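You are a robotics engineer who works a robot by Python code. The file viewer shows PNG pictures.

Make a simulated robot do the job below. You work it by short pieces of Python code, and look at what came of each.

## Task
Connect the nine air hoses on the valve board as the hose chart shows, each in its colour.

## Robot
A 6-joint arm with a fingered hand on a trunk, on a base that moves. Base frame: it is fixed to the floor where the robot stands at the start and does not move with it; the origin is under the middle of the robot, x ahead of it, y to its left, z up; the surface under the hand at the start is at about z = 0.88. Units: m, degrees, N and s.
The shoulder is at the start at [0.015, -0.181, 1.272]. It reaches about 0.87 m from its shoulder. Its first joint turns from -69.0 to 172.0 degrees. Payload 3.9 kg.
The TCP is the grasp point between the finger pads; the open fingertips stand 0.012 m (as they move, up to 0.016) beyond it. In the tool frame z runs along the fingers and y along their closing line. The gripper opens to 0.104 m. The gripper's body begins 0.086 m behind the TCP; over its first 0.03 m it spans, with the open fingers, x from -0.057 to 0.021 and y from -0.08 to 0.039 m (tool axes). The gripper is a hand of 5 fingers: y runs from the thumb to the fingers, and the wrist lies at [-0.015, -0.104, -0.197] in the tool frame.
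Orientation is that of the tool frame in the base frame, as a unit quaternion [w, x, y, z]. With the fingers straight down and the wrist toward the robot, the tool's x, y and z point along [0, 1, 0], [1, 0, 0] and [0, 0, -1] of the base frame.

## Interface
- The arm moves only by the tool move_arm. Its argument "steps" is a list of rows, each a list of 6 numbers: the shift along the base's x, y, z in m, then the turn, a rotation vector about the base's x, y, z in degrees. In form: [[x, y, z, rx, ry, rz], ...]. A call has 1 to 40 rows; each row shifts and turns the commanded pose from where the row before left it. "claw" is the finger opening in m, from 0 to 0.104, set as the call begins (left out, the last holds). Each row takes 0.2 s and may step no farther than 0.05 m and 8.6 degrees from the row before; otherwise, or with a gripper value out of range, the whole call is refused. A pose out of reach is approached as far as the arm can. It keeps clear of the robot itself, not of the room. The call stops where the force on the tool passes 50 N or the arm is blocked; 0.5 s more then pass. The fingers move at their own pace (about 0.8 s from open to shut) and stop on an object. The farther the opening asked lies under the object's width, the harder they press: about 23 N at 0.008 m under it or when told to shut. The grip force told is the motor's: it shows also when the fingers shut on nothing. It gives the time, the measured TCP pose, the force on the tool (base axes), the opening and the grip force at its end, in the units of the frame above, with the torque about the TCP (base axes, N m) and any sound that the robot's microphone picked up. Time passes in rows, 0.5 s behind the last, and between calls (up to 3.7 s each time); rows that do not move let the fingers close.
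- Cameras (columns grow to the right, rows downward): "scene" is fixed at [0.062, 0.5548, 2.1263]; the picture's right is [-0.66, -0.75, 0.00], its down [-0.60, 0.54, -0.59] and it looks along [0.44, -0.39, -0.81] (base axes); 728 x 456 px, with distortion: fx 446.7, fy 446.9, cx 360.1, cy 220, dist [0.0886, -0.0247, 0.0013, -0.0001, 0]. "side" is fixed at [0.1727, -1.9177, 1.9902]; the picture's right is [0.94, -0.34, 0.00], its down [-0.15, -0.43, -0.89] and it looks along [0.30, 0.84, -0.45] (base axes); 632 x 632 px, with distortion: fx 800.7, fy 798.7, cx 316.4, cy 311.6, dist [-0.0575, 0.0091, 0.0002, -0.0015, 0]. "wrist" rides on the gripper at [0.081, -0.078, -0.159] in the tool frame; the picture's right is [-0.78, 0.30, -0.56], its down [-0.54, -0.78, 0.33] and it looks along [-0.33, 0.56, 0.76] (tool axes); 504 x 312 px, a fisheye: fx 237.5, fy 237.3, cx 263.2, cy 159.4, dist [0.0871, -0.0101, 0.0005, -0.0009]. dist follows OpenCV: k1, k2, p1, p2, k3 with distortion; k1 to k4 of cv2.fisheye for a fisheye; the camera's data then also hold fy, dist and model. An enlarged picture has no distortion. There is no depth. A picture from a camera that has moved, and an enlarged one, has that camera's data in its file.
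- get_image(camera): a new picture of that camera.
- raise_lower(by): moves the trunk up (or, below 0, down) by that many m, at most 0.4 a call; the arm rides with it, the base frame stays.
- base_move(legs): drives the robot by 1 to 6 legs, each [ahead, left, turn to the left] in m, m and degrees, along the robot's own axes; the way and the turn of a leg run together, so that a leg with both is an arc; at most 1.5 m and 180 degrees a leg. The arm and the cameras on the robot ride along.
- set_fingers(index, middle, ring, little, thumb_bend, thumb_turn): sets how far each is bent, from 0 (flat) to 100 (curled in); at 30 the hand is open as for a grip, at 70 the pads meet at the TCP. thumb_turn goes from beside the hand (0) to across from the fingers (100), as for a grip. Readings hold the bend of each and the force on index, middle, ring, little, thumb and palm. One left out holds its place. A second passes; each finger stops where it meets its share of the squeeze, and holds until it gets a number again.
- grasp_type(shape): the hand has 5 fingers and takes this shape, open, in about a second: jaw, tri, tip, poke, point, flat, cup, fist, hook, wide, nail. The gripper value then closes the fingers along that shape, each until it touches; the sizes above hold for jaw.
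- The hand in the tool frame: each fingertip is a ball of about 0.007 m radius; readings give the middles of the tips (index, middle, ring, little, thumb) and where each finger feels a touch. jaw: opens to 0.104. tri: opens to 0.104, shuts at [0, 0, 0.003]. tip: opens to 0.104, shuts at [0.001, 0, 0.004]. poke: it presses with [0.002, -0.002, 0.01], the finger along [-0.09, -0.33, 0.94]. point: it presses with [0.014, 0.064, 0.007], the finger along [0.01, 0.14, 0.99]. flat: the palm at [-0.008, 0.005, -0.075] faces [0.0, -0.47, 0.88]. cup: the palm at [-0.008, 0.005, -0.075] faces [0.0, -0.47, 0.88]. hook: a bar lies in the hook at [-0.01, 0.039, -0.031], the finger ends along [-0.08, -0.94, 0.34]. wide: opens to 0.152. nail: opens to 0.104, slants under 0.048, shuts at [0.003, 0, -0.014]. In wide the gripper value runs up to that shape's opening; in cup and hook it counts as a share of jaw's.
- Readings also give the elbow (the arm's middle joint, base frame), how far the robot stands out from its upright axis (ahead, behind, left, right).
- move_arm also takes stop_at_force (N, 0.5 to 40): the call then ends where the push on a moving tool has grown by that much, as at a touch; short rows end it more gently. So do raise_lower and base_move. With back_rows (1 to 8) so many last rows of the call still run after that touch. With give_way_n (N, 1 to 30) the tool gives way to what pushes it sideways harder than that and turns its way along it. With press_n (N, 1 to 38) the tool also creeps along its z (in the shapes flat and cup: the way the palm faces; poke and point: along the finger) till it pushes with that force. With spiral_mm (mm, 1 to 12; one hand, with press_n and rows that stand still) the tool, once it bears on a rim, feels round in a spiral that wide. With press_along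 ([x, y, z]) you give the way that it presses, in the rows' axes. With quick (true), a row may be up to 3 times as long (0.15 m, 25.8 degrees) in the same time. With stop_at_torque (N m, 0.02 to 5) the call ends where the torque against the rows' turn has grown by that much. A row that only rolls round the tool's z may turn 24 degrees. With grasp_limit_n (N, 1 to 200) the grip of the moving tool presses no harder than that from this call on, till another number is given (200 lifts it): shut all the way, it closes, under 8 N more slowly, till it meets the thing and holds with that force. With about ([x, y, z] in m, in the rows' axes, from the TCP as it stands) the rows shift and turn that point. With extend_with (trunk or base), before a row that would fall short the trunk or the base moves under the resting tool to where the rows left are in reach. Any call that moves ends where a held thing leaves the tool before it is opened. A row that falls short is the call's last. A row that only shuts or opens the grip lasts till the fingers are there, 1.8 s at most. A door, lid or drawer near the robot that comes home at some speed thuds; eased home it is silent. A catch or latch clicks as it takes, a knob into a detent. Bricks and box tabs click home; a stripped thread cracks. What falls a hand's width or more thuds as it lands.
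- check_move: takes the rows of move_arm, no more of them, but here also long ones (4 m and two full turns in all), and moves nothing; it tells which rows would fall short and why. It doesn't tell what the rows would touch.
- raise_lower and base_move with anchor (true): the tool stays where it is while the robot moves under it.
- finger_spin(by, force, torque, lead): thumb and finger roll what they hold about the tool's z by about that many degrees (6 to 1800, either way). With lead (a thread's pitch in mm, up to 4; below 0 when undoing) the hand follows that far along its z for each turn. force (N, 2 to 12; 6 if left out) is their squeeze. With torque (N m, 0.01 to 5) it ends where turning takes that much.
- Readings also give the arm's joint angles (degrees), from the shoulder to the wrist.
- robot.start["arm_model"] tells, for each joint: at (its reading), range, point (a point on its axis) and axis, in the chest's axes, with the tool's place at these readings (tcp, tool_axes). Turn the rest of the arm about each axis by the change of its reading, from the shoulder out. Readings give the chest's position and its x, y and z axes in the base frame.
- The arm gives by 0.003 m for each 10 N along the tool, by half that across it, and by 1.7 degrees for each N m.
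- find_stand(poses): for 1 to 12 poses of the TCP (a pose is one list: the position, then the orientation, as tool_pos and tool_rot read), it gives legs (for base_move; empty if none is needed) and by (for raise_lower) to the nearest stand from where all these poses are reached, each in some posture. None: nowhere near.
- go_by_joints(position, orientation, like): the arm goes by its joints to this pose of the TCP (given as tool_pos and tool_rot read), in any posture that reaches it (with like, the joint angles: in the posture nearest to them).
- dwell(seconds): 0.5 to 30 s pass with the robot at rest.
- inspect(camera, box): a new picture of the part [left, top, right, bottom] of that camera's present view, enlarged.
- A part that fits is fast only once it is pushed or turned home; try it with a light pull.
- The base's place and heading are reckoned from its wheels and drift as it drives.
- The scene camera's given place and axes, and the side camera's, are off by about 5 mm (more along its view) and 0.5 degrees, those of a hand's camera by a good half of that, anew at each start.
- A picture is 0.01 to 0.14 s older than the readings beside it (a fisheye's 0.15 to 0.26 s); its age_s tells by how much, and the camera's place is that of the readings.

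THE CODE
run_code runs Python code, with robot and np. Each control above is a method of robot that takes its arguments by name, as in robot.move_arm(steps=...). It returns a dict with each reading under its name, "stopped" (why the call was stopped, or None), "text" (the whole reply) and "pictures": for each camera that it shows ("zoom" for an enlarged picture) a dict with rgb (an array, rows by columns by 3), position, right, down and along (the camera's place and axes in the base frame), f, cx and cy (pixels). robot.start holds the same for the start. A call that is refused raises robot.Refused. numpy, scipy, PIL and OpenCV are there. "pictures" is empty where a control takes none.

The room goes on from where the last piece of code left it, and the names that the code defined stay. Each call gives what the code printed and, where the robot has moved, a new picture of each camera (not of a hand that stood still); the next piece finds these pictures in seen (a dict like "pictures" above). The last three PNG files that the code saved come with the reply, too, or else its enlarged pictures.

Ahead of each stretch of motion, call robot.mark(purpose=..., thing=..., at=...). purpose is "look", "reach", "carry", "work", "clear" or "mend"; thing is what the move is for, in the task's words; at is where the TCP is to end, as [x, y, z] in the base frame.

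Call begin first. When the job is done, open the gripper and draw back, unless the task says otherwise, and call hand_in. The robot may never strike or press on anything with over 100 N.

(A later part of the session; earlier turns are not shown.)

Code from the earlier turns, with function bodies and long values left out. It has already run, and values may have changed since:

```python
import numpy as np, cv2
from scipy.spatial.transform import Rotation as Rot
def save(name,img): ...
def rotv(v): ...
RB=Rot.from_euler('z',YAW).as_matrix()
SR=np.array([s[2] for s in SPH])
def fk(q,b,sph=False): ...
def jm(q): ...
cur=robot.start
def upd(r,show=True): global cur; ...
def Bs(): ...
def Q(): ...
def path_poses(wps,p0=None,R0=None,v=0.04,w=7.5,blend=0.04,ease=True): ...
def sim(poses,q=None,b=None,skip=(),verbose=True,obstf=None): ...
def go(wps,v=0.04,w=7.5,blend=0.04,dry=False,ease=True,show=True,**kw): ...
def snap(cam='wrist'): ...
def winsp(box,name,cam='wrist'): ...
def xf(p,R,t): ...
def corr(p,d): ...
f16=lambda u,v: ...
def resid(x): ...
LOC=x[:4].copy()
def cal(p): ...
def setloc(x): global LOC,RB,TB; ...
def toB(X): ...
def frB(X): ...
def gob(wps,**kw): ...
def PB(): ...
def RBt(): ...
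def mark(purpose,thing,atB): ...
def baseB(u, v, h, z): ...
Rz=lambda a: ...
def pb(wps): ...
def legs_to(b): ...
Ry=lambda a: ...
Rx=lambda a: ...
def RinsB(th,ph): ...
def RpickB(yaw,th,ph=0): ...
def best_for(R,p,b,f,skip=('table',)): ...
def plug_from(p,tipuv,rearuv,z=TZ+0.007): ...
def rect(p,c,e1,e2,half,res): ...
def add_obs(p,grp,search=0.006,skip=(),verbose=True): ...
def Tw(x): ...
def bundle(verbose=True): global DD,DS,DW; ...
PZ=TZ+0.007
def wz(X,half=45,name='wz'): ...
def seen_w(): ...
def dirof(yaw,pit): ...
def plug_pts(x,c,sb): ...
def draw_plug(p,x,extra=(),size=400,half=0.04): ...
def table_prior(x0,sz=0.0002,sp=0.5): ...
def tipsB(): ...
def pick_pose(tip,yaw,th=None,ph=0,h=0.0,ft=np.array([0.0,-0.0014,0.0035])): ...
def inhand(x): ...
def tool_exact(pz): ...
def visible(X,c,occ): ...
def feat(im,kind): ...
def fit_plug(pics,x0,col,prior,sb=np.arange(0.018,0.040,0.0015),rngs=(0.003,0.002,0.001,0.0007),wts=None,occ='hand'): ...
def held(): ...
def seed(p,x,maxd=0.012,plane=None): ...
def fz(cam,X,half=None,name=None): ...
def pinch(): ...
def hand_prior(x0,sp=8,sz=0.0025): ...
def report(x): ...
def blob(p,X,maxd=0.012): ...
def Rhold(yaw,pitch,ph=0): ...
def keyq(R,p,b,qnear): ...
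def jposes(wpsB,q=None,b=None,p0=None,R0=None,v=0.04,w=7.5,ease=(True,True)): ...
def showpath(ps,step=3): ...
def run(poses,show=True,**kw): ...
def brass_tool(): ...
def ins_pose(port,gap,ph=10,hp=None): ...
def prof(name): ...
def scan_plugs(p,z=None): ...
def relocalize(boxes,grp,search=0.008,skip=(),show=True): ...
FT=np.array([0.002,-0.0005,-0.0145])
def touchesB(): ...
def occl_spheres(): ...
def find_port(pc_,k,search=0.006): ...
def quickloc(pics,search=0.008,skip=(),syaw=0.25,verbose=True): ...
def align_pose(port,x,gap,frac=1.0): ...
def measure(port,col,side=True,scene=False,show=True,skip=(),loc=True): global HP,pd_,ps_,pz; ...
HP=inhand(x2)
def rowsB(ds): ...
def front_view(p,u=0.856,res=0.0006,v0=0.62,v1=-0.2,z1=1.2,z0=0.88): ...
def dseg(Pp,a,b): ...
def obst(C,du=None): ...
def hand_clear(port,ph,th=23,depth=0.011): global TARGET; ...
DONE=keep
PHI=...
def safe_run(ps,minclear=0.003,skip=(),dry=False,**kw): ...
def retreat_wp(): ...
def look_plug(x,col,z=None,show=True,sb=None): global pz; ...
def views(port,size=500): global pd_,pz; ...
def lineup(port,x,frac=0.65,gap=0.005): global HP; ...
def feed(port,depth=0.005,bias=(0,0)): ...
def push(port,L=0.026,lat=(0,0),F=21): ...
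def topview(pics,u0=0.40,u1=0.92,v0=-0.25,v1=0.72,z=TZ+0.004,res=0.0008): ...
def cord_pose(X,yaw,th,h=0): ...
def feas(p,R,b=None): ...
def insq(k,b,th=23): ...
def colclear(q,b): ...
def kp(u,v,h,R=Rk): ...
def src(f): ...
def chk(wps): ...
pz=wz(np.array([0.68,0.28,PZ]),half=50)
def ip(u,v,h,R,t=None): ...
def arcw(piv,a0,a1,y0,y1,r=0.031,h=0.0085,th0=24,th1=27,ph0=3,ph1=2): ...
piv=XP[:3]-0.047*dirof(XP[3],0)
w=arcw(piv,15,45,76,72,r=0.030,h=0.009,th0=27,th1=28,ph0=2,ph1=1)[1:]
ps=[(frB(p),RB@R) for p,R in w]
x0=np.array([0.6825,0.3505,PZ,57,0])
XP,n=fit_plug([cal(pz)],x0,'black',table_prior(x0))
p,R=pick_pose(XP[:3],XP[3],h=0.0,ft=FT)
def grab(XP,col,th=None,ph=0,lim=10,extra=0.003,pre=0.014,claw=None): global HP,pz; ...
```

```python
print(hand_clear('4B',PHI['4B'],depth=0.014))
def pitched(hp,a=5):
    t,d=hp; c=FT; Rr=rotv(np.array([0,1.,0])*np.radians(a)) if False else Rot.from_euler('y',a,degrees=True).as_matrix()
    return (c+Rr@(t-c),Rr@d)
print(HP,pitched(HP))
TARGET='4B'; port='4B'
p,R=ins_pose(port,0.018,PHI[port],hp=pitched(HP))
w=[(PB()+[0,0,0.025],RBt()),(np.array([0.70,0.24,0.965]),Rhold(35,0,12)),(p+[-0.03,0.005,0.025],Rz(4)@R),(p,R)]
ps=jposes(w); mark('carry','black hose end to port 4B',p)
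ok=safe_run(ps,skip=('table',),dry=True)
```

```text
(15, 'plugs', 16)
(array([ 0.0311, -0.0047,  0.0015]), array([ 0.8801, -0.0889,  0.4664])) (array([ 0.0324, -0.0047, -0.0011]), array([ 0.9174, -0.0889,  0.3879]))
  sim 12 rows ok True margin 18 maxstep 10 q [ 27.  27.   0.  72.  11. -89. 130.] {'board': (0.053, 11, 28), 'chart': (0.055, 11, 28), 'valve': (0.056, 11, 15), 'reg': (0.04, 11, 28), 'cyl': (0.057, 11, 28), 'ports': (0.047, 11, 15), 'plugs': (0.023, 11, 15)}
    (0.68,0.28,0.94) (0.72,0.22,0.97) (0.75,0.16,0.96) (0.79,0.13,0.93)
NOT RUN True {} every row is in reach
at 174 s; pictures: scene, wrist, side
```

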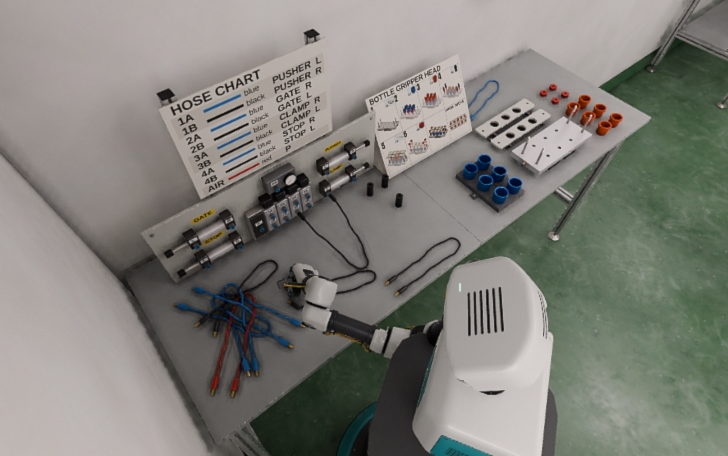

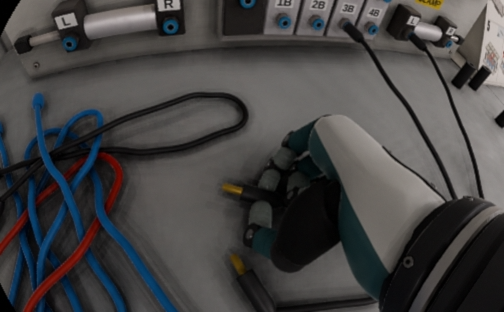

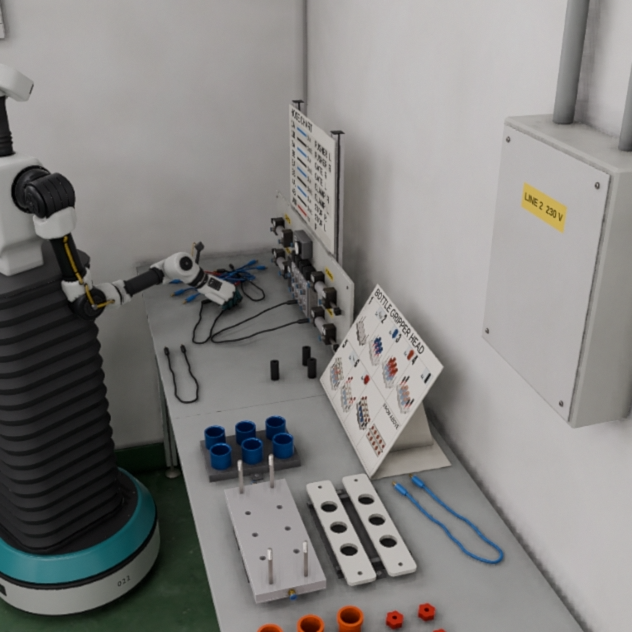

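```python
ok=safe_run(ps,skip=('table',)); HP=pitched(HP)
x2=measure(port,'black')
```

```text
sim 12 rows ok True margin 18 maxstep 10 q [ 27.  27.   0.  72.  11. -89. 130.] {'board': (0.053, 11, 28), 'chart': (0.055, 11, 28), 'valve': (0.056, 11, 15), 'reg': (0.04, 11, 28), 'cyl': (0.057, 11, 28), 'ports': (0.047, 11, 15), 'plugs': (0.023, 11, 15)}
    (0.68,0.28,0.94) (0.72,0.22,0.97) (0.75,0.16,0.96) (0.79,0.13,0.93)
t 177.7 p [0.7922, 0.0624, 0.9247] F [0.5, -0.3, -0.1] T [0.0, 0.0, 0.01] gap 0.0065 grip 10.3 q [26.7, 26.7, 0.0, 71.7, 10.6, -89.7, 129.5] | stop: None ['touch: [[0.0038, 0.0053, -0.0125], -, -, -, [0.0049, -0.0082, -0.0145]]', "joints allow a turn about the tool's z of: [60.0, -110.0]"]
loc shift [-1.5 -3.6 -0.1] -0.0 [('4A', np.float64(0.0))]
tri [-0.2 -0.4  2.5] 0.5
in hand: tip [ 0.0332 -0.0051 -0.0009] lean 20.1 skew -6.5 grip@31.6 mm, axis beyond contacts 1.9 mm, lateral -0.1
tip-port mm [-18.8  -3.1  -0.3] yaw -0.4 pitch 2.8 [39, 41]
at 178 s; pictures: scene, wrist, side, o1.png
```

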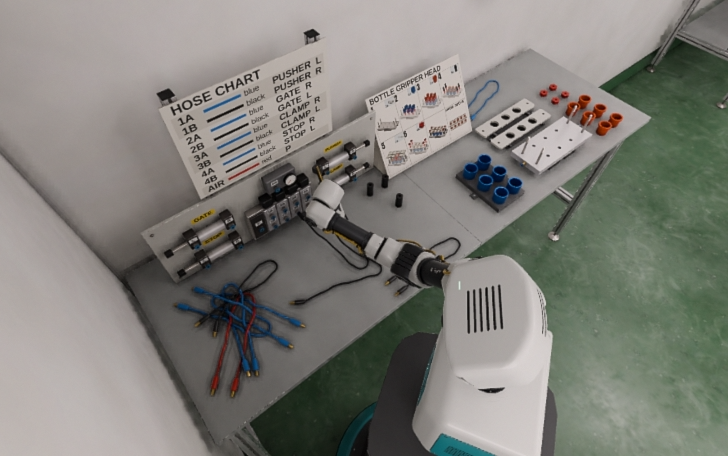

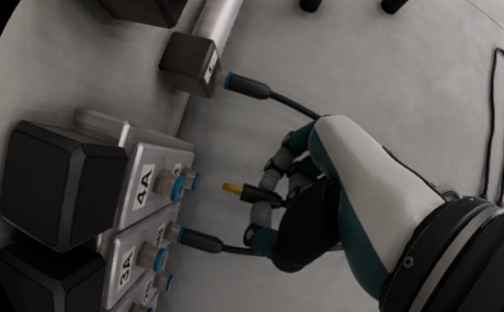

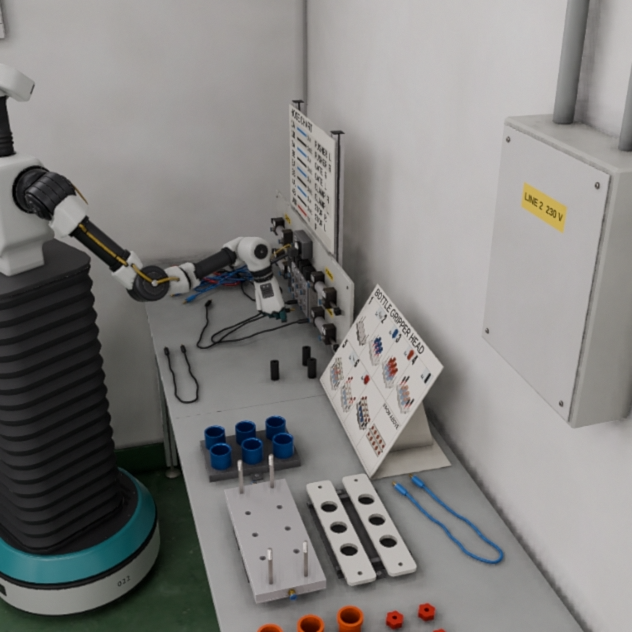

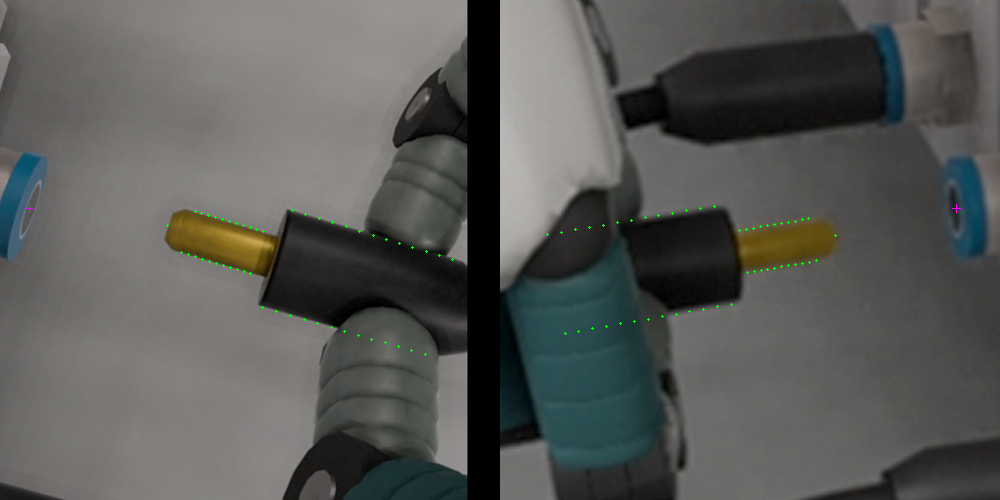

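```python
mark('work','black hose end into port 4B',PB()+[0.035,0,0])
if lineup(port,x2):
    d=feed(port); views(port)
```

```text
sim 9 rows ok True margin 26 maxstep 3 q [ 41.  25.   0.  50.   7. -83. 123.] {'board': (0.002, 8, 28), 'chart': (0.009, 8, 28), 'valve': (0.012, 8, 15), 'reg': (0.025, 6, 28), 'cyl': (0.028, 8, 17), 'ports': (0.008, 8, 13), 'plugs': (0.015, 5, 15)}
t 178.7 p [0.8067, 0.0631, 0.9267] F [0.4, -0.5, -0.4] T [0.01, 0.0, -0.01] gap 0.0065 grip 10.5 q [31.9, 26.0, 0.0, 64.6, 9.8, -89.2, 127.0] | stop: None ['touch: [[0.0045, 0.0053, -0.013], -, -, -, [0.0039, -0.0084, -0.0135]]', "joints allow a turn about the tool's z of: [40.0, -110.0]"]
  off [-3.9 -1.3  0.7]
t 179.9 p [0.815, 0.0641, 0.9255] F [-1.3, -1.6, 0.6] T [-0.01, 0.01, 0.01] gap 0.0065 grip 10.0 q [34.1, 25.5, 0.0, 61.0, 8.9, -87.8, 126.1] | stop: None ['touch: [[0.0035, 0.0052, -0.0134], -, -, -, [0.0038, -0.0081, -0.0138]]', "joints allow a turn about the tool's z of: [30.0, -110.0]"]
  fed [ 4.3  0.4 -0.5] F [-1.2 -1.7  0.6] [9.6, 0.0, 0.0, 0.0, 8.7, 0.1]
at 180 s; pictures: scene, wrist, side, o1.png
```

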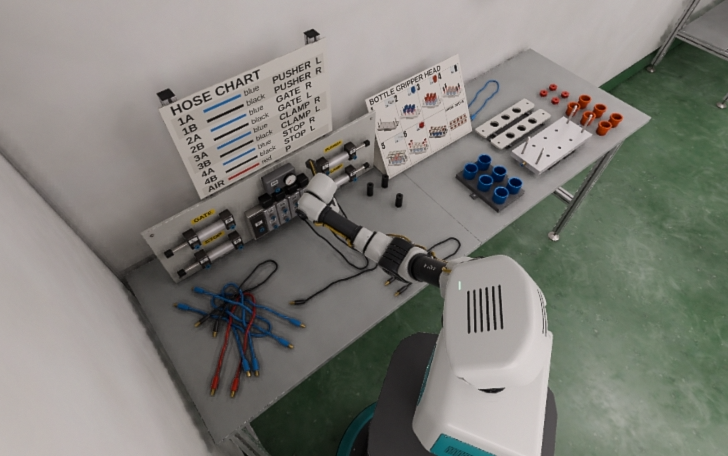

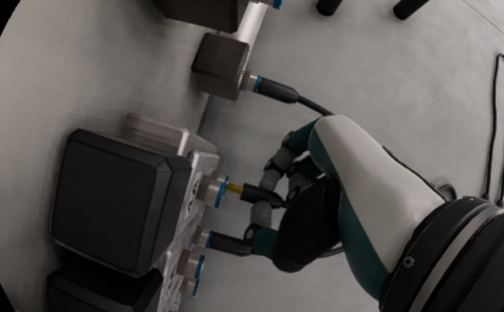

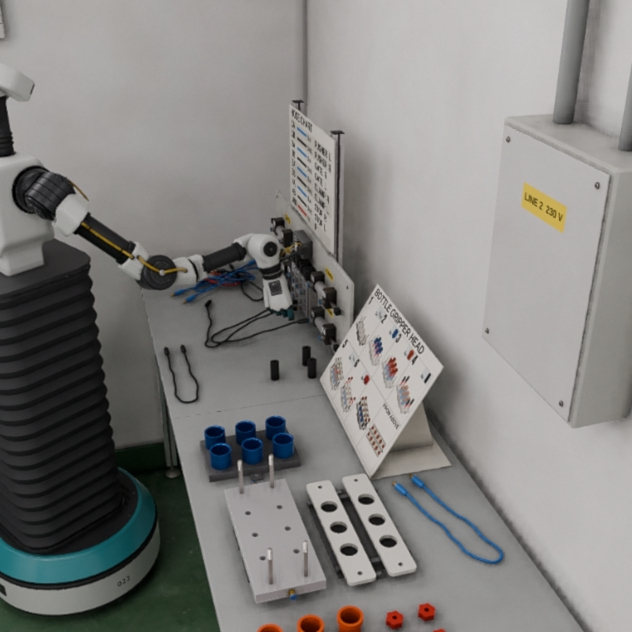

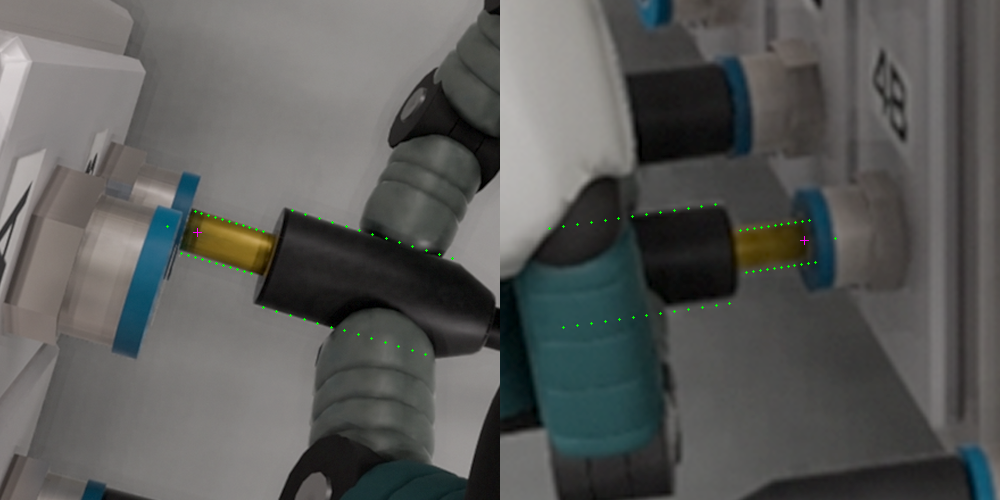

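```python
okp=push(port,L=0.023); print(okp); views(port)
```

```text
t 182.2 p [0.8315, 0.0617, 0.9252] F [-19.7, 1.6, 2.2] T [-0.03, -0.22, -0.14] gap 0.0066 grip 22.2 q [40.0, 24.8, 0.0, 50.7, 7.2, -83.5, 123.9] | stop: None ['touch: [[0.0025, 0.0055, -0.0137], -, -, -, [0.0011, -0.0063, -0.0149]]', "joints allow a turn about the tool's z of: [20.0, -100.0]", 'heard: snap']
  pushed [16.6 -1.1 -0.3] F [-19.8   0.1   2.2] [21.1, 0.0, 0.0, 0.0, 23.9, 0.1]
True
at 182 s; pictures: scene, wrist, side, o1.png
```

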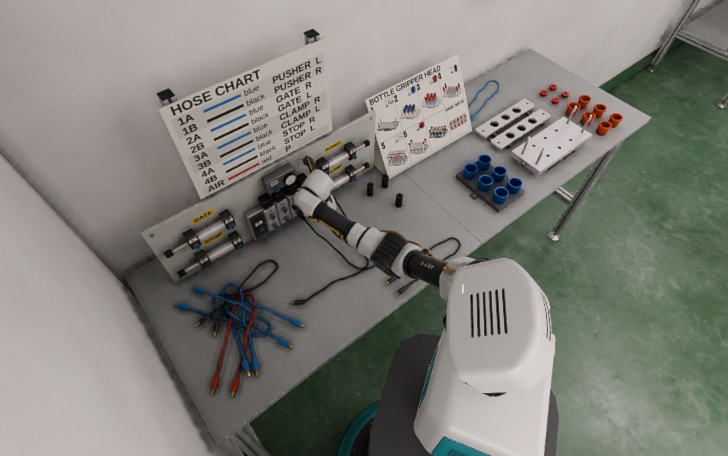

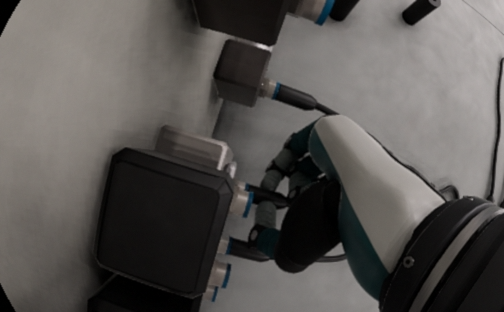

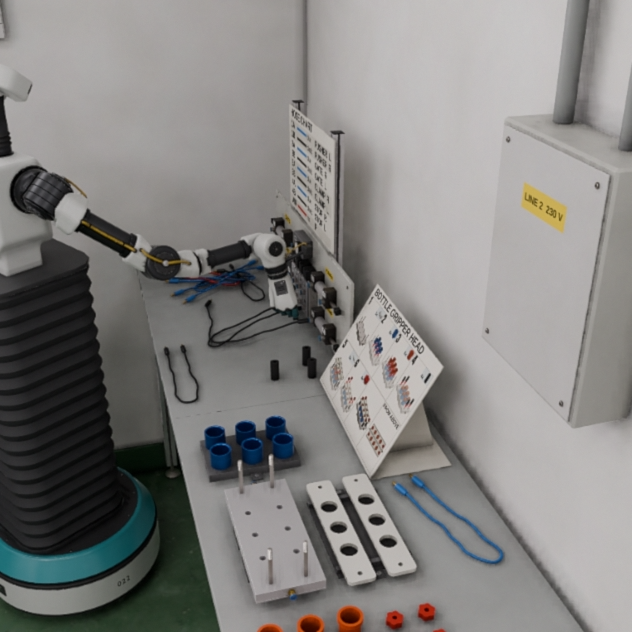

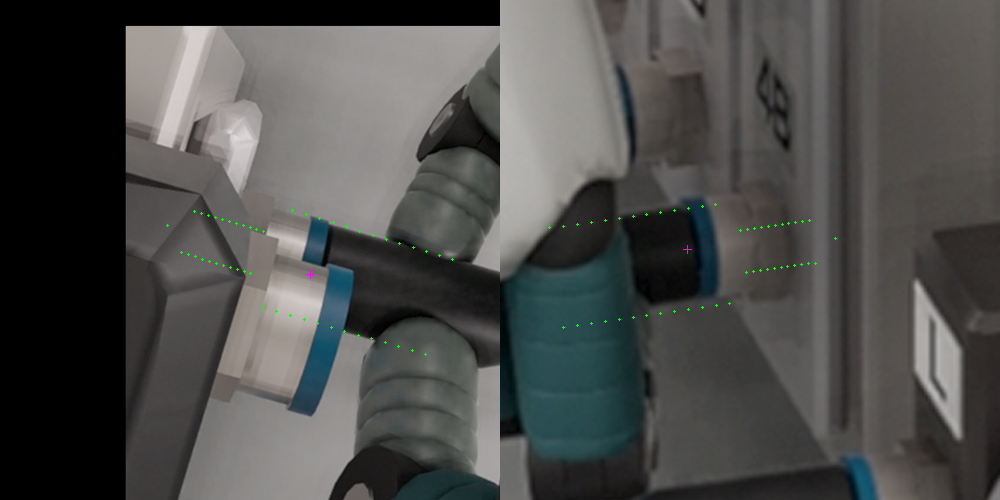

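```python
DONE.add('4B'); TARGET=None
ps_=fz('scene',np.array([0.62,0.40,PZ]),half=75); ps2=fz('scene',np.array([0.65,0.56,PZ]),half=85)
for o in scan_plugs(cal(ps_)): print(o)
for o in scan_plugs(cal(ps2)): print(o)
save('a.png',topview([cal(ps2),cal(ps_)],v0=0.2,res=0.0006))
```

```text
('black', array([ 0.6126,  0.3562,  0.889 , 59.145 , -0.0005]), 41, 0.75)
('black', array([  0.6333,   0.4705,   0.889 , 290.1853,   0.0032]), 17, 0.69)
('black', array([ 0.7217,  0.5994,  0.889 , 96.3213,  0.002 ]), 13, 0.76)
('blue', array([  0.5235,   0.3617,   0.889 , 205.2876,   0.0219]), 56, 0.97)
('black', array([  0.6579,   0.5783,   0.889 , 140.3162,   0.    ]), 18, 0.77)
('black', array([  0.5999,   0.5058,   0.889 , 176.4644,  -0.    ]), 12, 0.72)
('black', array([  0.6234,   0.5613,   0.889 , 133.6727,   0.0002]), 17, 0.56)
('black', array([  0.5947,   0.5178,   0.889 , 337.8119,   0.0005]), 12, 0.66)
('blue', array([  0.4942,   0.4217,   0.889 , 201.5305,   0.0218]), 56, 1.0)
('black', array([  0.5944,   0.5884,   0.889 , 136.9038,  -0.0028]), 22, 0.51)
('blue', array([ 0.8422,  0.5622,  0.889 , 34.103 , -0.0021]), 39, 1.0)
('black', array([  0.6819,   0.4303,   0.889 , 205.8184,   0.0003]), 10, 0.75)
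('black', array([ 0.6127,  0.3564,  0.889 , 59.0528,  0.0007]), 41, 0.73)
('blue', array([ 0.8212,  0.6231,  0.889 , 35.9988, -0.0071]), 50, 1.0)
('black', array([ 0.7212,  0.605 ,  0.889 , 95.4483,  0.0004]), 26, 0.76)
('blue', array([  0.5233,   0.3617,   0.889 , 205.1746,   0.0201]), 56, 0.97)
('black', array([  0.6577,   0.5782,   0.889 , 140.9311,  -0.0004]), 18, 0.76)
('black', array([  0.582 ,   0.5221,   0.889 , 144.7698,  -0.0003]), 16, 0.67)
('black', array([  0.6199,   0.561 ,   0.889 , 308.664 ,  -0.0006]), 17, 0.53)
('blue', array([  0.494 ,   0.4216,   0.889 , 201.8443,   0.021 ]), 56, 0.99)
('blue', array([  0.4889,   0.5379,   0.889 , 161.3979,  -0.0135]), 53, 0.99)
('blue', array([  0.5014,   0.5544,   0.889 , 167.1258,  -0.0017]), 52, 0.99)
at 182 s; pictures: a.png
```

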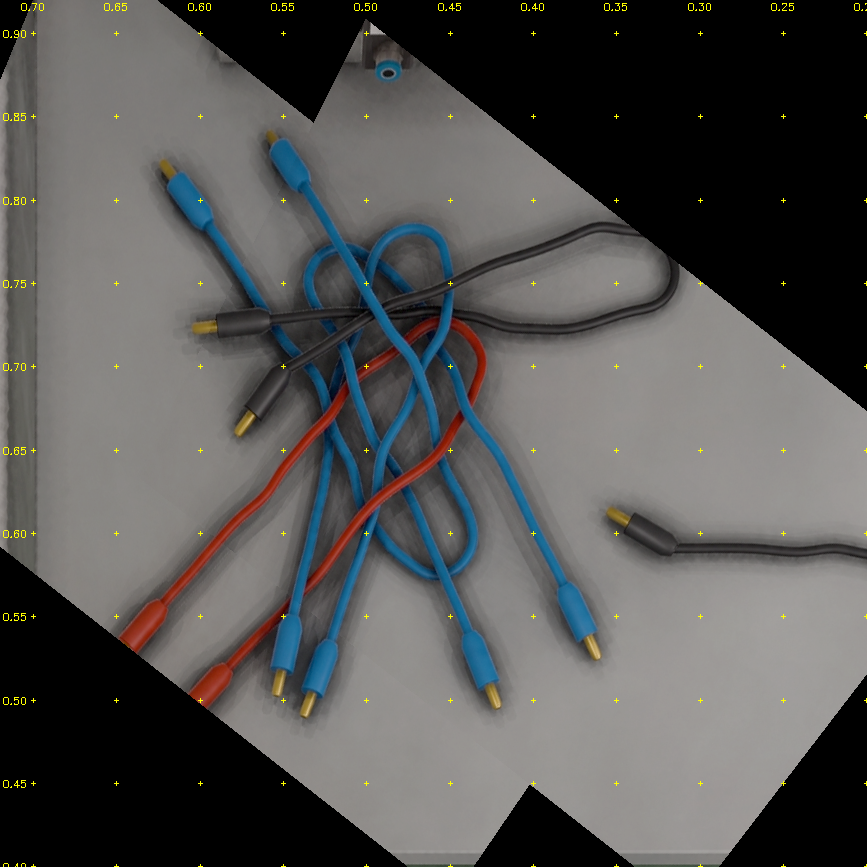

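```python
print(cur['stands out'],cur['trunk travel left (down, up)'],Bs(),toB([Bs()[0],Bs()[1],0]),LOC)
print(PHI)
XP=np.array([0.6126,0.3562,PZ,59.1,0])
def okpick(tip,yaw,b,th=None,ph=0):
    p,R=pick_pose(tip,yaw,th=th,ph=ph,ft=FT); q=feas(p,R,b)
    if q is None: return None
    return (round(jm(q)),round(colclear(q,b)*1000),round(q[3]))
import itertools,time
t0=time.time()
for u,v,h in itertools.product((0.04,0.08,0.125),(0.30,0.36),(30,40,50,60,70)):
    b=baseB(u,v,h,1.346)
    qs={k:insq(k,b) for k in ('STOP L','STOP R','4A','GATE L','2B')}
    print(u,v,h,'pick',okpick(XP[:3],XP[3],b),{k:(None if q is None else (round(q[3]),round(jm(q)),round(colclear(q,b)*1000))) for k,q in qs.items()})
print(time.time()-t0)
```

```text
[0.578, 0.294, 0.284, 0.568] [-0.449, 0.008] [0.0982, 0.2561, 27.3, 1.3443] [0.0838 0.264  0.0022] [0.0056 0.0011 4.4081 0.0022]
{'3B': -12, '4B': 32, '2B': -4, '1B': -3, 'STOP L': 15, 'STOP R': 15, '4A': 25, '3A': -4, '2A': -4, '1A': -10, 'P': -8, 'GATE L': 15, 'GATE R': 15, 'PUSHER L': 5, 'PUSHER R': 5, 'CLAMP R': -3, 'AIR': -5}
0.04 0.3 30 pick (19, -68, 94) {'STOP L': None, 'STOP R': None, '4A': (25, 23, 165), 'GATE L': None, '2B': None}
0.04 0.3 40 pick (30, -3, 100) {'STOP L': None, 'STOP R': None, '4A': (48, 35, 163), 'GATE L': None, '2B': None}
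0.04 0.3 50 pick (38, 56, 106) {'STOP L': None, 'STOP R': None, '4A': (63, 35, 208), 'GATE L': None, '2B': None}
0.04 0.3 60 pick (34, 122, 110) {'STOP L': None, 'STOP R': (24, 22, 158), '4A': None, 'GATE L': None, '2B': (40, 32, 158)}
0.04 0.3 70 pick (14, 154, 113) {'STOP L': None, 'STOP R': (46, 28, 171), '4A': None, 'GATE L': (31, 23, 190), '2B': (55, 26, 202)}
0.04 0.36 30 pick (29, -14, 100) {'STOP L': None, 'STOP R': None, '4A': (21, 19, 182), 'GATE L': None, '2B': None}
0.04 0.36 40 pick (39, 47, 105) {'STOP L': None, 'STOP R': None, '4A': (46, 38, 180), 'GATE L': None, '2B': None}
0.04 0.36 50 pick (35, 113, 109) {'STOP L': None, 'STOP R': None, '4A': (61, 42, 232), 'GATE L': None, '2B': (30, 28, 148)}
0.04 0.36 60 pick (19, 155, 112) {'STOP L': None, 'STOP R': (43, 33, 152), '4A': None, 'GATE L': (34, 23, 173), '2B': (47, 33, 176)}
0.04 0.36 70 pick None {'STOP L': (29, 27, 168), 'STOP R': (58, 23, 195), '4A': None, 'GATE L': (52, 15, 185), '2B': (60, 20, 232)}
0.08 0.3 30 pick (15, -92, 100) {'STOP L': None, 'STOP R': None, '4A': (54, 31, 124), 'GATE L': None, '2B': None}
0.08 0.3 40 pick (26, -30, 106) {'STOP L': None, 'STOP R': None, '4A': (68, 28, 159), 'GATE L': None, '2B': (29, 27, 110)}
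0.08 0.3 50 pick (33, 34, 111) {'STOP L': None, 'STOP R': (33, 31, 119), '4A': (80, 25, 241), 'GATE L': None, '2B': (47, 27, 117)}
0.08 0.3 60 pick (30, 82, 114) {'STOP L': None, 'STOP R': (51, 25, 126), '4A': None, 'GATE L': (37, 19, 155), '2B': (61, 21, 157)}
0.08 0.3 70 pick (16, 112, 117) {'STOP L': (35, 25, 146), 'STOP R': (65, 19, 172), '4A': None, 'GATE L': (55, 10, 163), '2B': (73, 13, 225)}
0.08 0.36 30 pick (25, -35, 106) {'STOP L': None, 'STOP R': None, '4A': (54, 33, 141), 'GATE L': None, '2B': None}
0.08 0.36 40 pick (34, 31, 110) {'STOP L': None, 'STOP R': (28, 26, 116), '4A': (68, 32, 186), 'GATE L': None, '2B': (39, 35, 109)}
0.08 0.36 50 pick (30, 86, 114) {'STOP L': None, 'STOP R': (48, 29, 111), '4A': None, 'GATE L': (39, 20, 141), '2B': (54, 28, 134)}
0.08 0.36 60 pick (18, 117, 116) {'STOP L': (38, 29, 128), 'STOP R': (63, 23, 144), '4A': None, 'GATE L': (56, 12, 142), '2B': (66, 24, 187)}
0.08 0.36 70 pick None {'STOP L': (54, 23, 150), 'STOP R': (75, 11, 211), '4A': None, 'GATE L': (70, 6, 181), '2B': None}
0.125 0.3 30 pick (9, -124, 106) {'STOP L': None, 'STOP R': None, '4A': (73, 23, 108), 'GATE L': None, '2B': (37, 30, 71)}
0.125 0.3 40 pick (19, -66, 111) {'STOP L': None, 'STOP R': (39, 30, 83), '4A': (85, 24, 172), 'GATE L': None, '2B': (53, 25, 72)}
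0.125 0.3 50 pick (29, -4, 115) {'STOP L': None, 'STOP R': (55, 22, 81), '4A': None, 'GATE L': (41, 16, 124), '2B': (65, 18, 105)}
0.125 0.3 60 pick (26, 38, 118) {'STOP L': (41, 25, 106), 'STOP R': (68, 17, 113), '4A': None, 'GATE L': (58, 8, 120), '2B': (77, 14, 163)}
0.125 0.3 70 pick (17, 64, 120) {'STOP L': (57, 17, 123), 'STOP R': (81, 10, 177), '4A': None, 'GATE L': (71, 1, 148), '2B': None}
0.125 0.36 30 pick (20, -64, 111) {'STOP L': None, 'STOP R': (36, 24, 81), '4A': (74, 26, 135), 'GATE L': (16, 14, 156), '2B': (46, 32, 68)}
0.125 0.36 40 pick (29, 1, 115) {'STOP L': None, 'STOP R': (53, 26, 69), '4A': (85, 32, 214), 'GATE L': (43, 18, 112), '2B': (59, 25, 87)}
0.125 0.36 50 pick (26, 44, 118) {'STOP L': (43, 26, 89), 'STOP R': (66, 20, 90), '4A': None, 'GATE L': (58, 10, 103), '2B': (71, 19, 134)}
0.125 0.36 60 pick (17, 74, 120) {'STOP L': (58, 19, 99), 'STOP R': (78, 17, 144), '4A': None, 'GATE L': (72, 3, 122), '2B': (83, 17, 206)}
0.125 0.36 70 pick (3, 97, 120) {'STOP L': (71, 15, 145), 'STOP R': None, '4A': None, 'GATE L': None, '2B': None}
1.068964958190918
at 182 s; pictures: none, as the robot has not moved
```

```python
def ride(bn,p,R,b0=None):
    "board-frame pose now that the drive to stand bn turns into (p,R)"
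    b0=Bs() if b0 is None else b0; dR=Rz(b0[2]-bn[2]); pr=frB(p); pr=dR@(pr-[bn[0],bn[1],0])+[b0[0],b0[1],0]
    return toB(pr),RB.T@dR@RB@R
def sweepcheck(q,bn,b0=None,skip=()):
    b0=Bs() if b0 is None else b0; worst={}
    for s in np.linspace(0,1,12):
        b=list(np.array(b0)*(1-s)+np.array(bn)*s); b[3]=b0[3]
        for k,v in obst(fk(q,b,True)[2]).items():
            if k not in skip: worst[k]=min(worst.get(k,9),round(float((v-SR).min()),3))
    return {k:v for k,v in worst.items() if v<0.06}
def release(claw=0.022):
    mark('clear','let go of the hose end',PB()+[-0.04,0,0.04]); upd(robot.move_arm(steps=rowsB([[-0.002,0,0]]),claw=claw))
bn=baseB(0.11,0.355,53,1.346)
print(okpick(XP[:3],XP[3],bn),[(k,insq(k,bn)) for k in ('STOP L','STOP R','GATE L','2B','4A')])
pg=pick_pose(XP[:3],XP[3],h=0.06,ft=FT); pr=ride(bn,*pg); print(pr[0])
release()
w=retreat_wp()+[pr]
ps=jposes(w); ok,mj,wo,qe,dm=sim(ps,skip=('plugs',)); print(sweepcheck(qe,bn),legs_to(bn)); print(chk([w[0],w[1]]))
```

```text
(27, 62, 117) [('STOP L', array([ 45.8907,  16.6242,   0.    ,  39.5262, -18.2969, -87.0433, 142.5643])), ('STOP R', array([ 27.639 ,  28.4947,   0.    ,  64.0451,  -4.7659, -94.0433, 139.3426])), ('GATE L', array([  48.0201,   18.7865,    0.    ,   56.0353,  -17.8645, -104.0852,  134.9643])), ('2B', array([ 10.1651,  41.5989,   0.    ,  68.951 ,  -3.5229, -94.9505, 136.9288])), ('4A', None)]
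[0.5292 0.0638 0.9353]
t 183.6 p [0.834, 0.0621, 0.9259] F [-0.4, -0.4, 1.7] T [-0.02, 0.01, 0.01] gap 0.0227 grip 0.1 q [39.7, 25.0, 0.0, 52.1, 7.4, -84.4, 123.6] | stop: None ['touch: [-, [-0.0099, 0.0037, -0.0239], -, -, -]', "joints allow a turn about the tool's z of: [20.0, -100.0]"]
  sim 12 rows ok True margin 15 maxstep 10 q [-42.  36.   0. 129. -20. -73. 126.] {'board': (0.01, 0, 28), 'chart': (0.012, 0, 28), 'valve': (0.021, 0, 15), 'reg': (0.031, 0, 28), 'cyl': (0.034, 0, 17), 'ports': (0.012, 0, 14), 'table': (0.054, 0, 18)}
{} [[0.08101403189579433, 0.05002715979843584, 21.291918192216773]]
every row is in reach
at 184 s; pictures: scene, wrist, side
```

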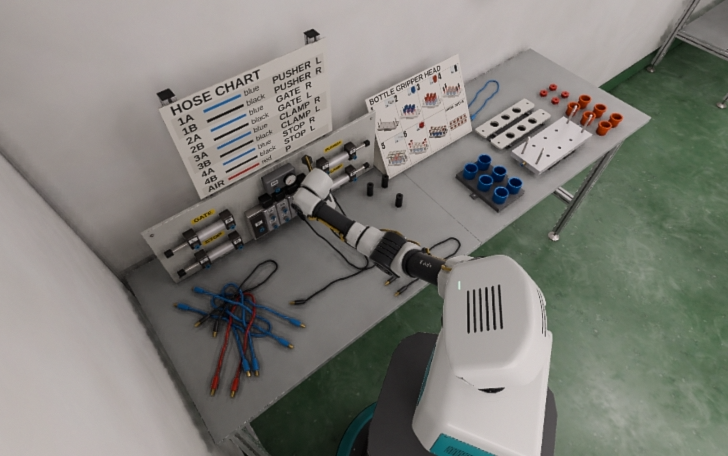

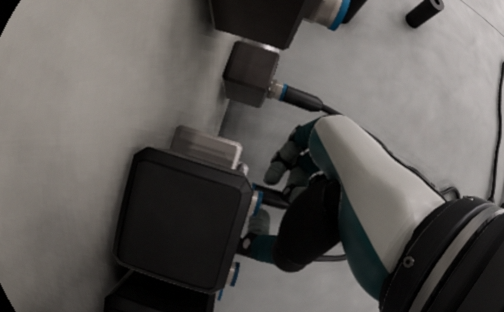

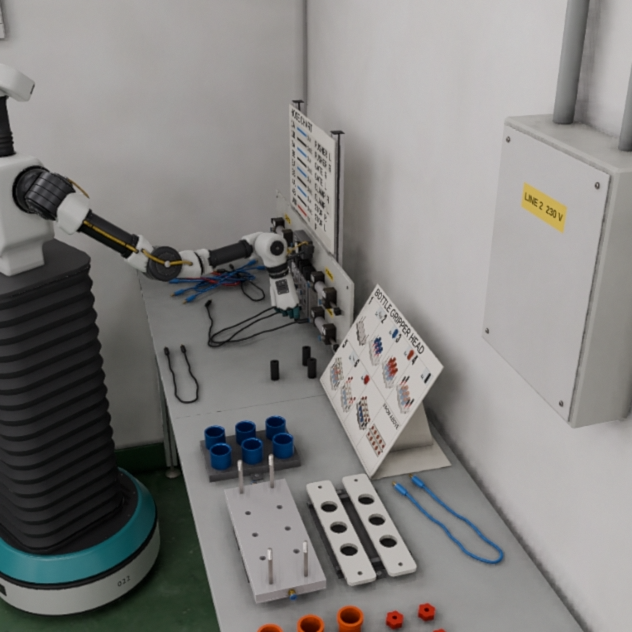

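```python
mark('reach','other end of the black hose',pg[0])
ok=safe_run(ps,skip=('plugs',),claw=0.024)
if ok:
    upd(robot.base_move(legs=legs_to(bn))); print(Bs(),bn,PB(),pg[0])
    pl=winsp([100,0,400,160],'loc'); pl2=winsp([250,0,504,160],'loc2'); quickloc([pl,pl2],search=0.012,skip=DONE,syaw=0.6)
    XP=look_plug(XP,'black')
```

```text
sim 12 rows ok True margin 15 maxstep 10 q [-42.  36.   0. 129. -20. -73. 126.] {'board': (0.01, 0, 28), 'chart': (0.012, 0, 28), 'valve': (0.021, 0, 15), 'reg': (0.031, 0, 28), 'cyl': (0.034, 0, 17), 'ports': (0.012, 0, 14), 'table': (0.054, 0, 18)}
    (0.79,0.11,0.96) (0.69,0.11,0.95) (0.58,0.09,0.93) (0.53,0.06,0.94)
t 186.5 p [0.5254, 0.0212, 0.9341] F [0.1, 0.2, -0.1] T [0.01, 0.02, 0.01] gap 0.0242 grip 0.0 q [-41.6, 34.3, 0.0, 129.6, -20.4, -73.2, 124.4] | stop: None ["joints allow a turn about the tool's z of: [60.0, -40.0]"]
t 188.5 p [0.6161, 0.2757, 0.9348] F [-0.2, -0.1, 0.3] T [0.0, -0.01, 0.01] gap 0.0242 grip 0.0 q [-41.6, 34.2, 0.0, 129.5, -20.4, -73.2, 124.5] | stop: None []
[0.1338, 0.3459, 47.8, 1.3458] [np.float64(0.13133407468877129), np.float64(0.3448551897241576), np.float64(48.59191819221676), 1.346] [0.5986 0.3233 0.937 ] [0.5976 0.3302 0.9353]
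loc shift [ 0.8  6.7 -0.1] 0.23 [('STOP L', np.float64(0.3)), ('STOP R', np.float64(0.3)), ('GATE R', np.float64(0.2)), ('P', np.float64(0.1)), ('1A', np.float64(0.3)), ('1B', np.float64(0.1)), ('2A', np.float64(0.2)), ('2B', np.float64(0.0)), ('3A', np.float64(0.2)), ('4A', np.float64(0.2)), ('PUSHER L', np.float64(0.2)), ('PUSHER R', np.float64(0.4)), ('AIR', np.float64(0.2)), ('1A', np.float64(0.2)), ('1B', np.float64(0.1)), ('2A', np.float64(0.1)), ('2B', np.float64(0.1)), ('3A', np.float64(0.2)), ('4A', np.float64(0.1))]
plug [ 0.6132  0.3563  0.889  57.7178  0.0047] [32] moved [ 0.6  0.1 -0. ] -1.4 True
at 188 s; pictures: scene, wrist, side, o1.png
```

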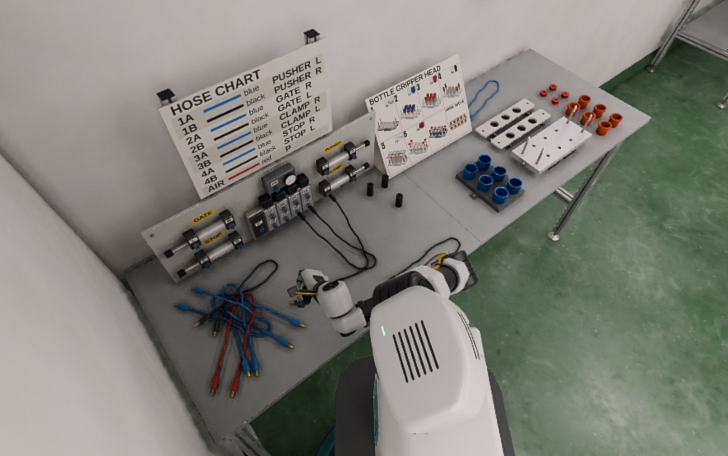

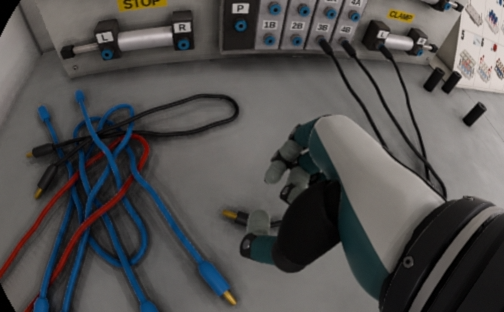

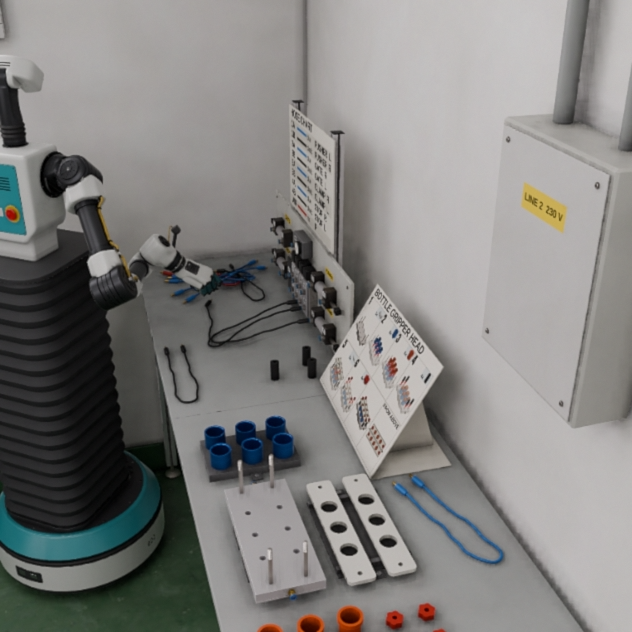

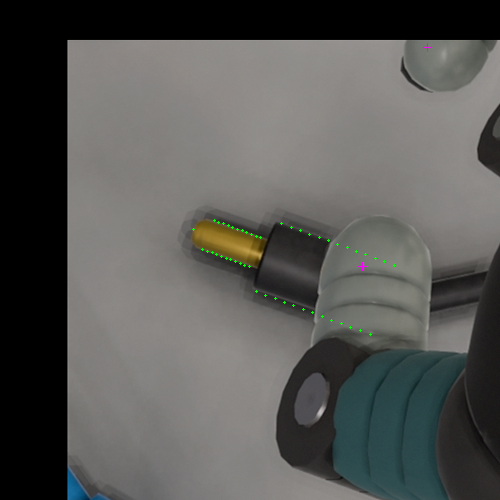

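```python
ph1=winsp([30,85,170,225],'heap1'); ph2=fz('scene',np.array([0.69,0.49,PZ]),half=56); ph3=fz('side',np.array([0.69,0.49,PZ]),half=45)
g=lambda im,ga=0.6:(255*(im/255.)**ga).astype(np.uint8)
save('a.png',cv2.resize(g(ph1['rgb']),None,fx=1.6,fy=1.6,interpolation=cv2.INTER_CUBIC)); save('b.png',cv2.resize(g(ph2['rgb']),None,fx=1.6,fy=1.6,interpolation=cv2.INTER_CUBIC)); save('c.png',g(ph3['rgb']))
```

```text
at 188 s; pictures: a.png, b.png, c.png
```

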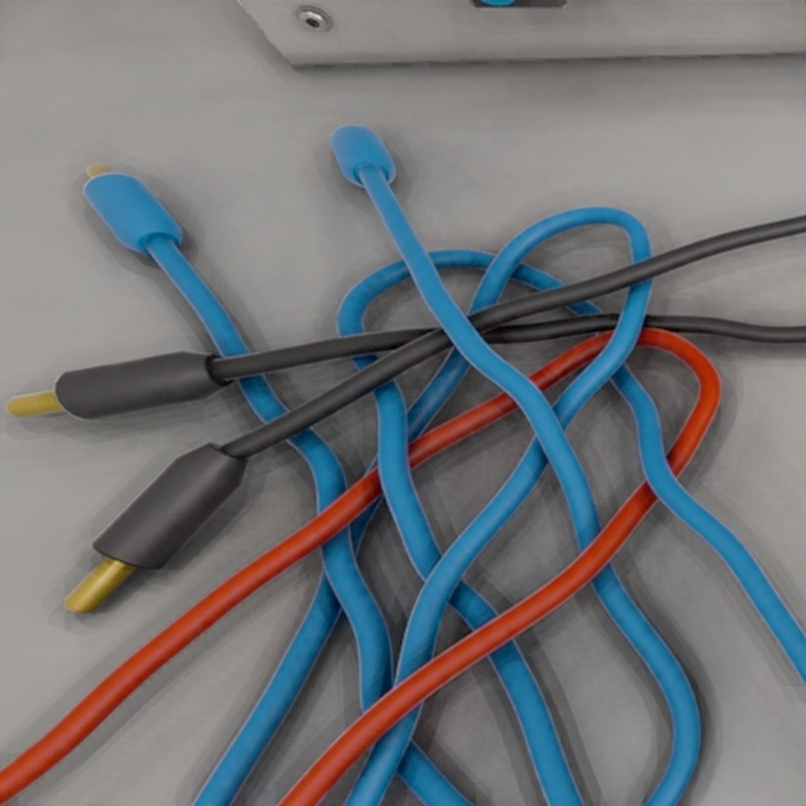

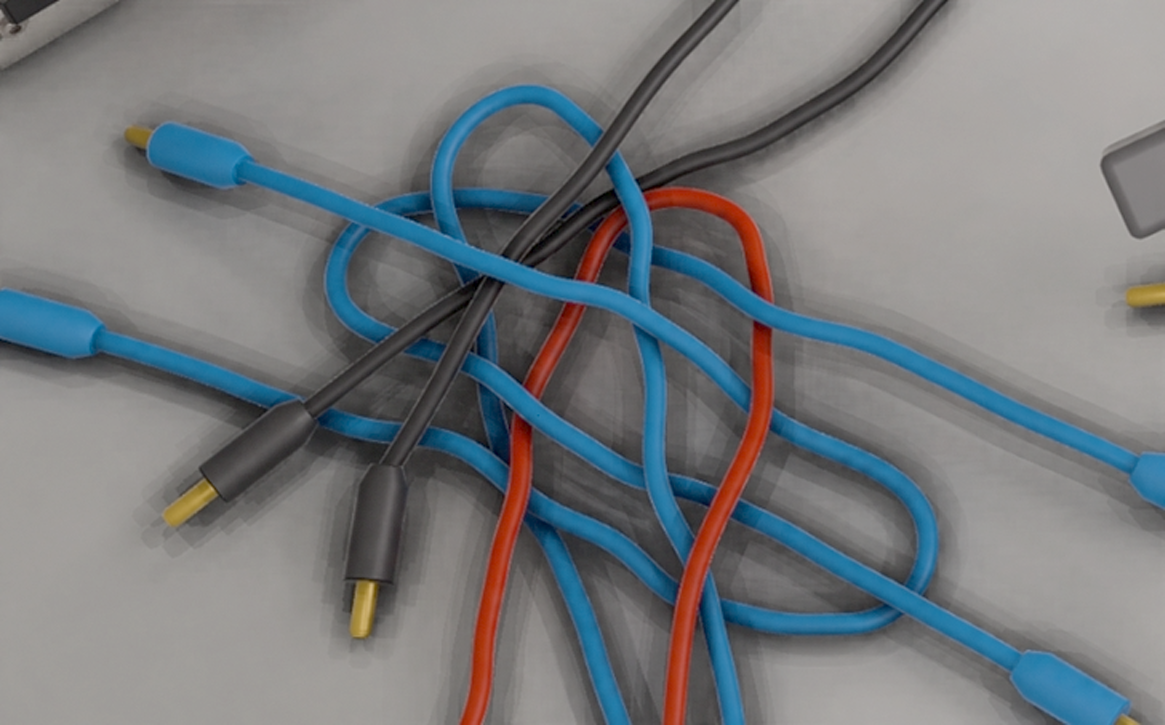

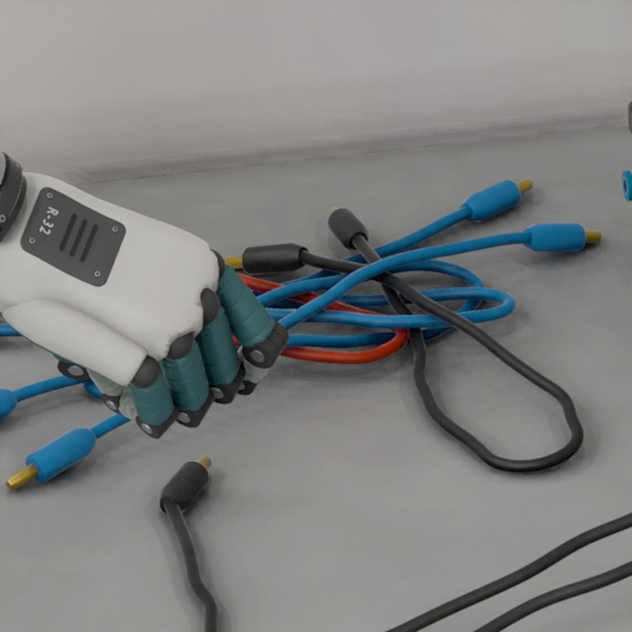

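```python
XP[3]=58.5
p,R=pick_pose(XP[:3],XP[3],h=0.0,ft=FT); mark('reach','other end of the black hose',p)
def grab(XP,col,th=None,ph=0,lim=10,extra=0.003,pre=0.012,claw=None,vfast=0.025,tol=0.003):
    global HP,pz
    p,R=pick_pose(XP[:3],XP[3],th=th,ph=ph,h=-extra,ft=FT)
    kw={} if claw is None else {'claw':claw}
    a=path_poses(pb([(p+[0,0,pre+extra],R)]),v=vfast,w=6,ease=False)
    b=path_poses(pb([(p,R)]),p0=a[-1][0],R0=a[-1][1],v=0.005,ease=False)
    run(a+b,stop_at_force=3,**kw)
    print('  down: err',((PB()-p-[0,0,extra])*1000).round(1),'tips z',tipsB()[[0,4],2],touchesB())
    if PB()[2]-p[2]-extra>tol: print('too high, not closed'); return False
    return shut(XP,col,lim)
def shut(XP,col,lim=10):
    global HP,pz
    upd(robot.move_arm(steps=[[0]*6]*3,claw=0.0,grasp_limit_n=lim,press_n=2,press_along=[0,0,-1]))
    print('  closed',touchesB(),cur['finger forces'])
    pz=wz(XP[:3]-0.022*dirof(XP[3],0)); x0,ok=seed(cal(pz),XP,plane=[0,0,1]); xp,n=fit_plug([cal(pz)],x0,col,table_prior(x0)); report(xp); HP=inhand(xp)
    save('o1.png',draw_plug(cal(pz),xp,size=500,half=0.04)); return True
print(chk([(p,R)]))
grab(XP,'black')
```

```text
every row is in reach
t 191.8 p [0.6157, 0.2767, 0.8756] F [0.7, -0.1, 1.5] T [-0.03, 0.04, 0.04] gap 0.0242 grip 0.0 q [-37.7, 24.1, 0.0, 118.1, -26.4, -63.1, 120.6] | stop: stopped in row 5: the force on the tool changed by as much as was asked; the commanded pose now lies on the row's line, as far along as the tool got ["joints allow a turn about the tool's z of: [70.0, -80.0]", "stopped in row 5: the force on the tool changed by as much as was asked; the commanded pose now lies on the row's line, as far along as the tool got"]
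  down: err [1.1 0.4 2.5] tips z [0.89   0.8921] []
t 193.7 p [0.6155, 0.2765, 0.8751] F [-1.2, 0.1, 2.7] T [-0.04, 0.04, 0.02] gap 0.0062 grip 10.4 q [-37.8, 24.1, 0.0, 118.0, -26.4, -62.8, 120.8] | stop: None ['mean force: [-0.16, -0.35, 1.49]', 'touch: [[0.0041, 0.0047, -0.0121], -, -, -, [0.0049, -0.008, -0.0118]]', "joints allow a turn about the tool's z of: [70.0, -80.0]"]
  closed [array([0.6017, 0.3265, 0.8898]), None, None, None, array([0.5913, 0.3338, 0.8899])] [10.1, 0.0, 0.0, 0.0, 10.7, 0.0]
in hand: tip [ 0.0307 -0.0072  0.0031] lean 28.3 skew -9.6 grip@30.7 mm, axis beyond contacts 0.9 mm, lateral -0.4
at 194 s; pictures: scene, wrist, side, o1.png
```

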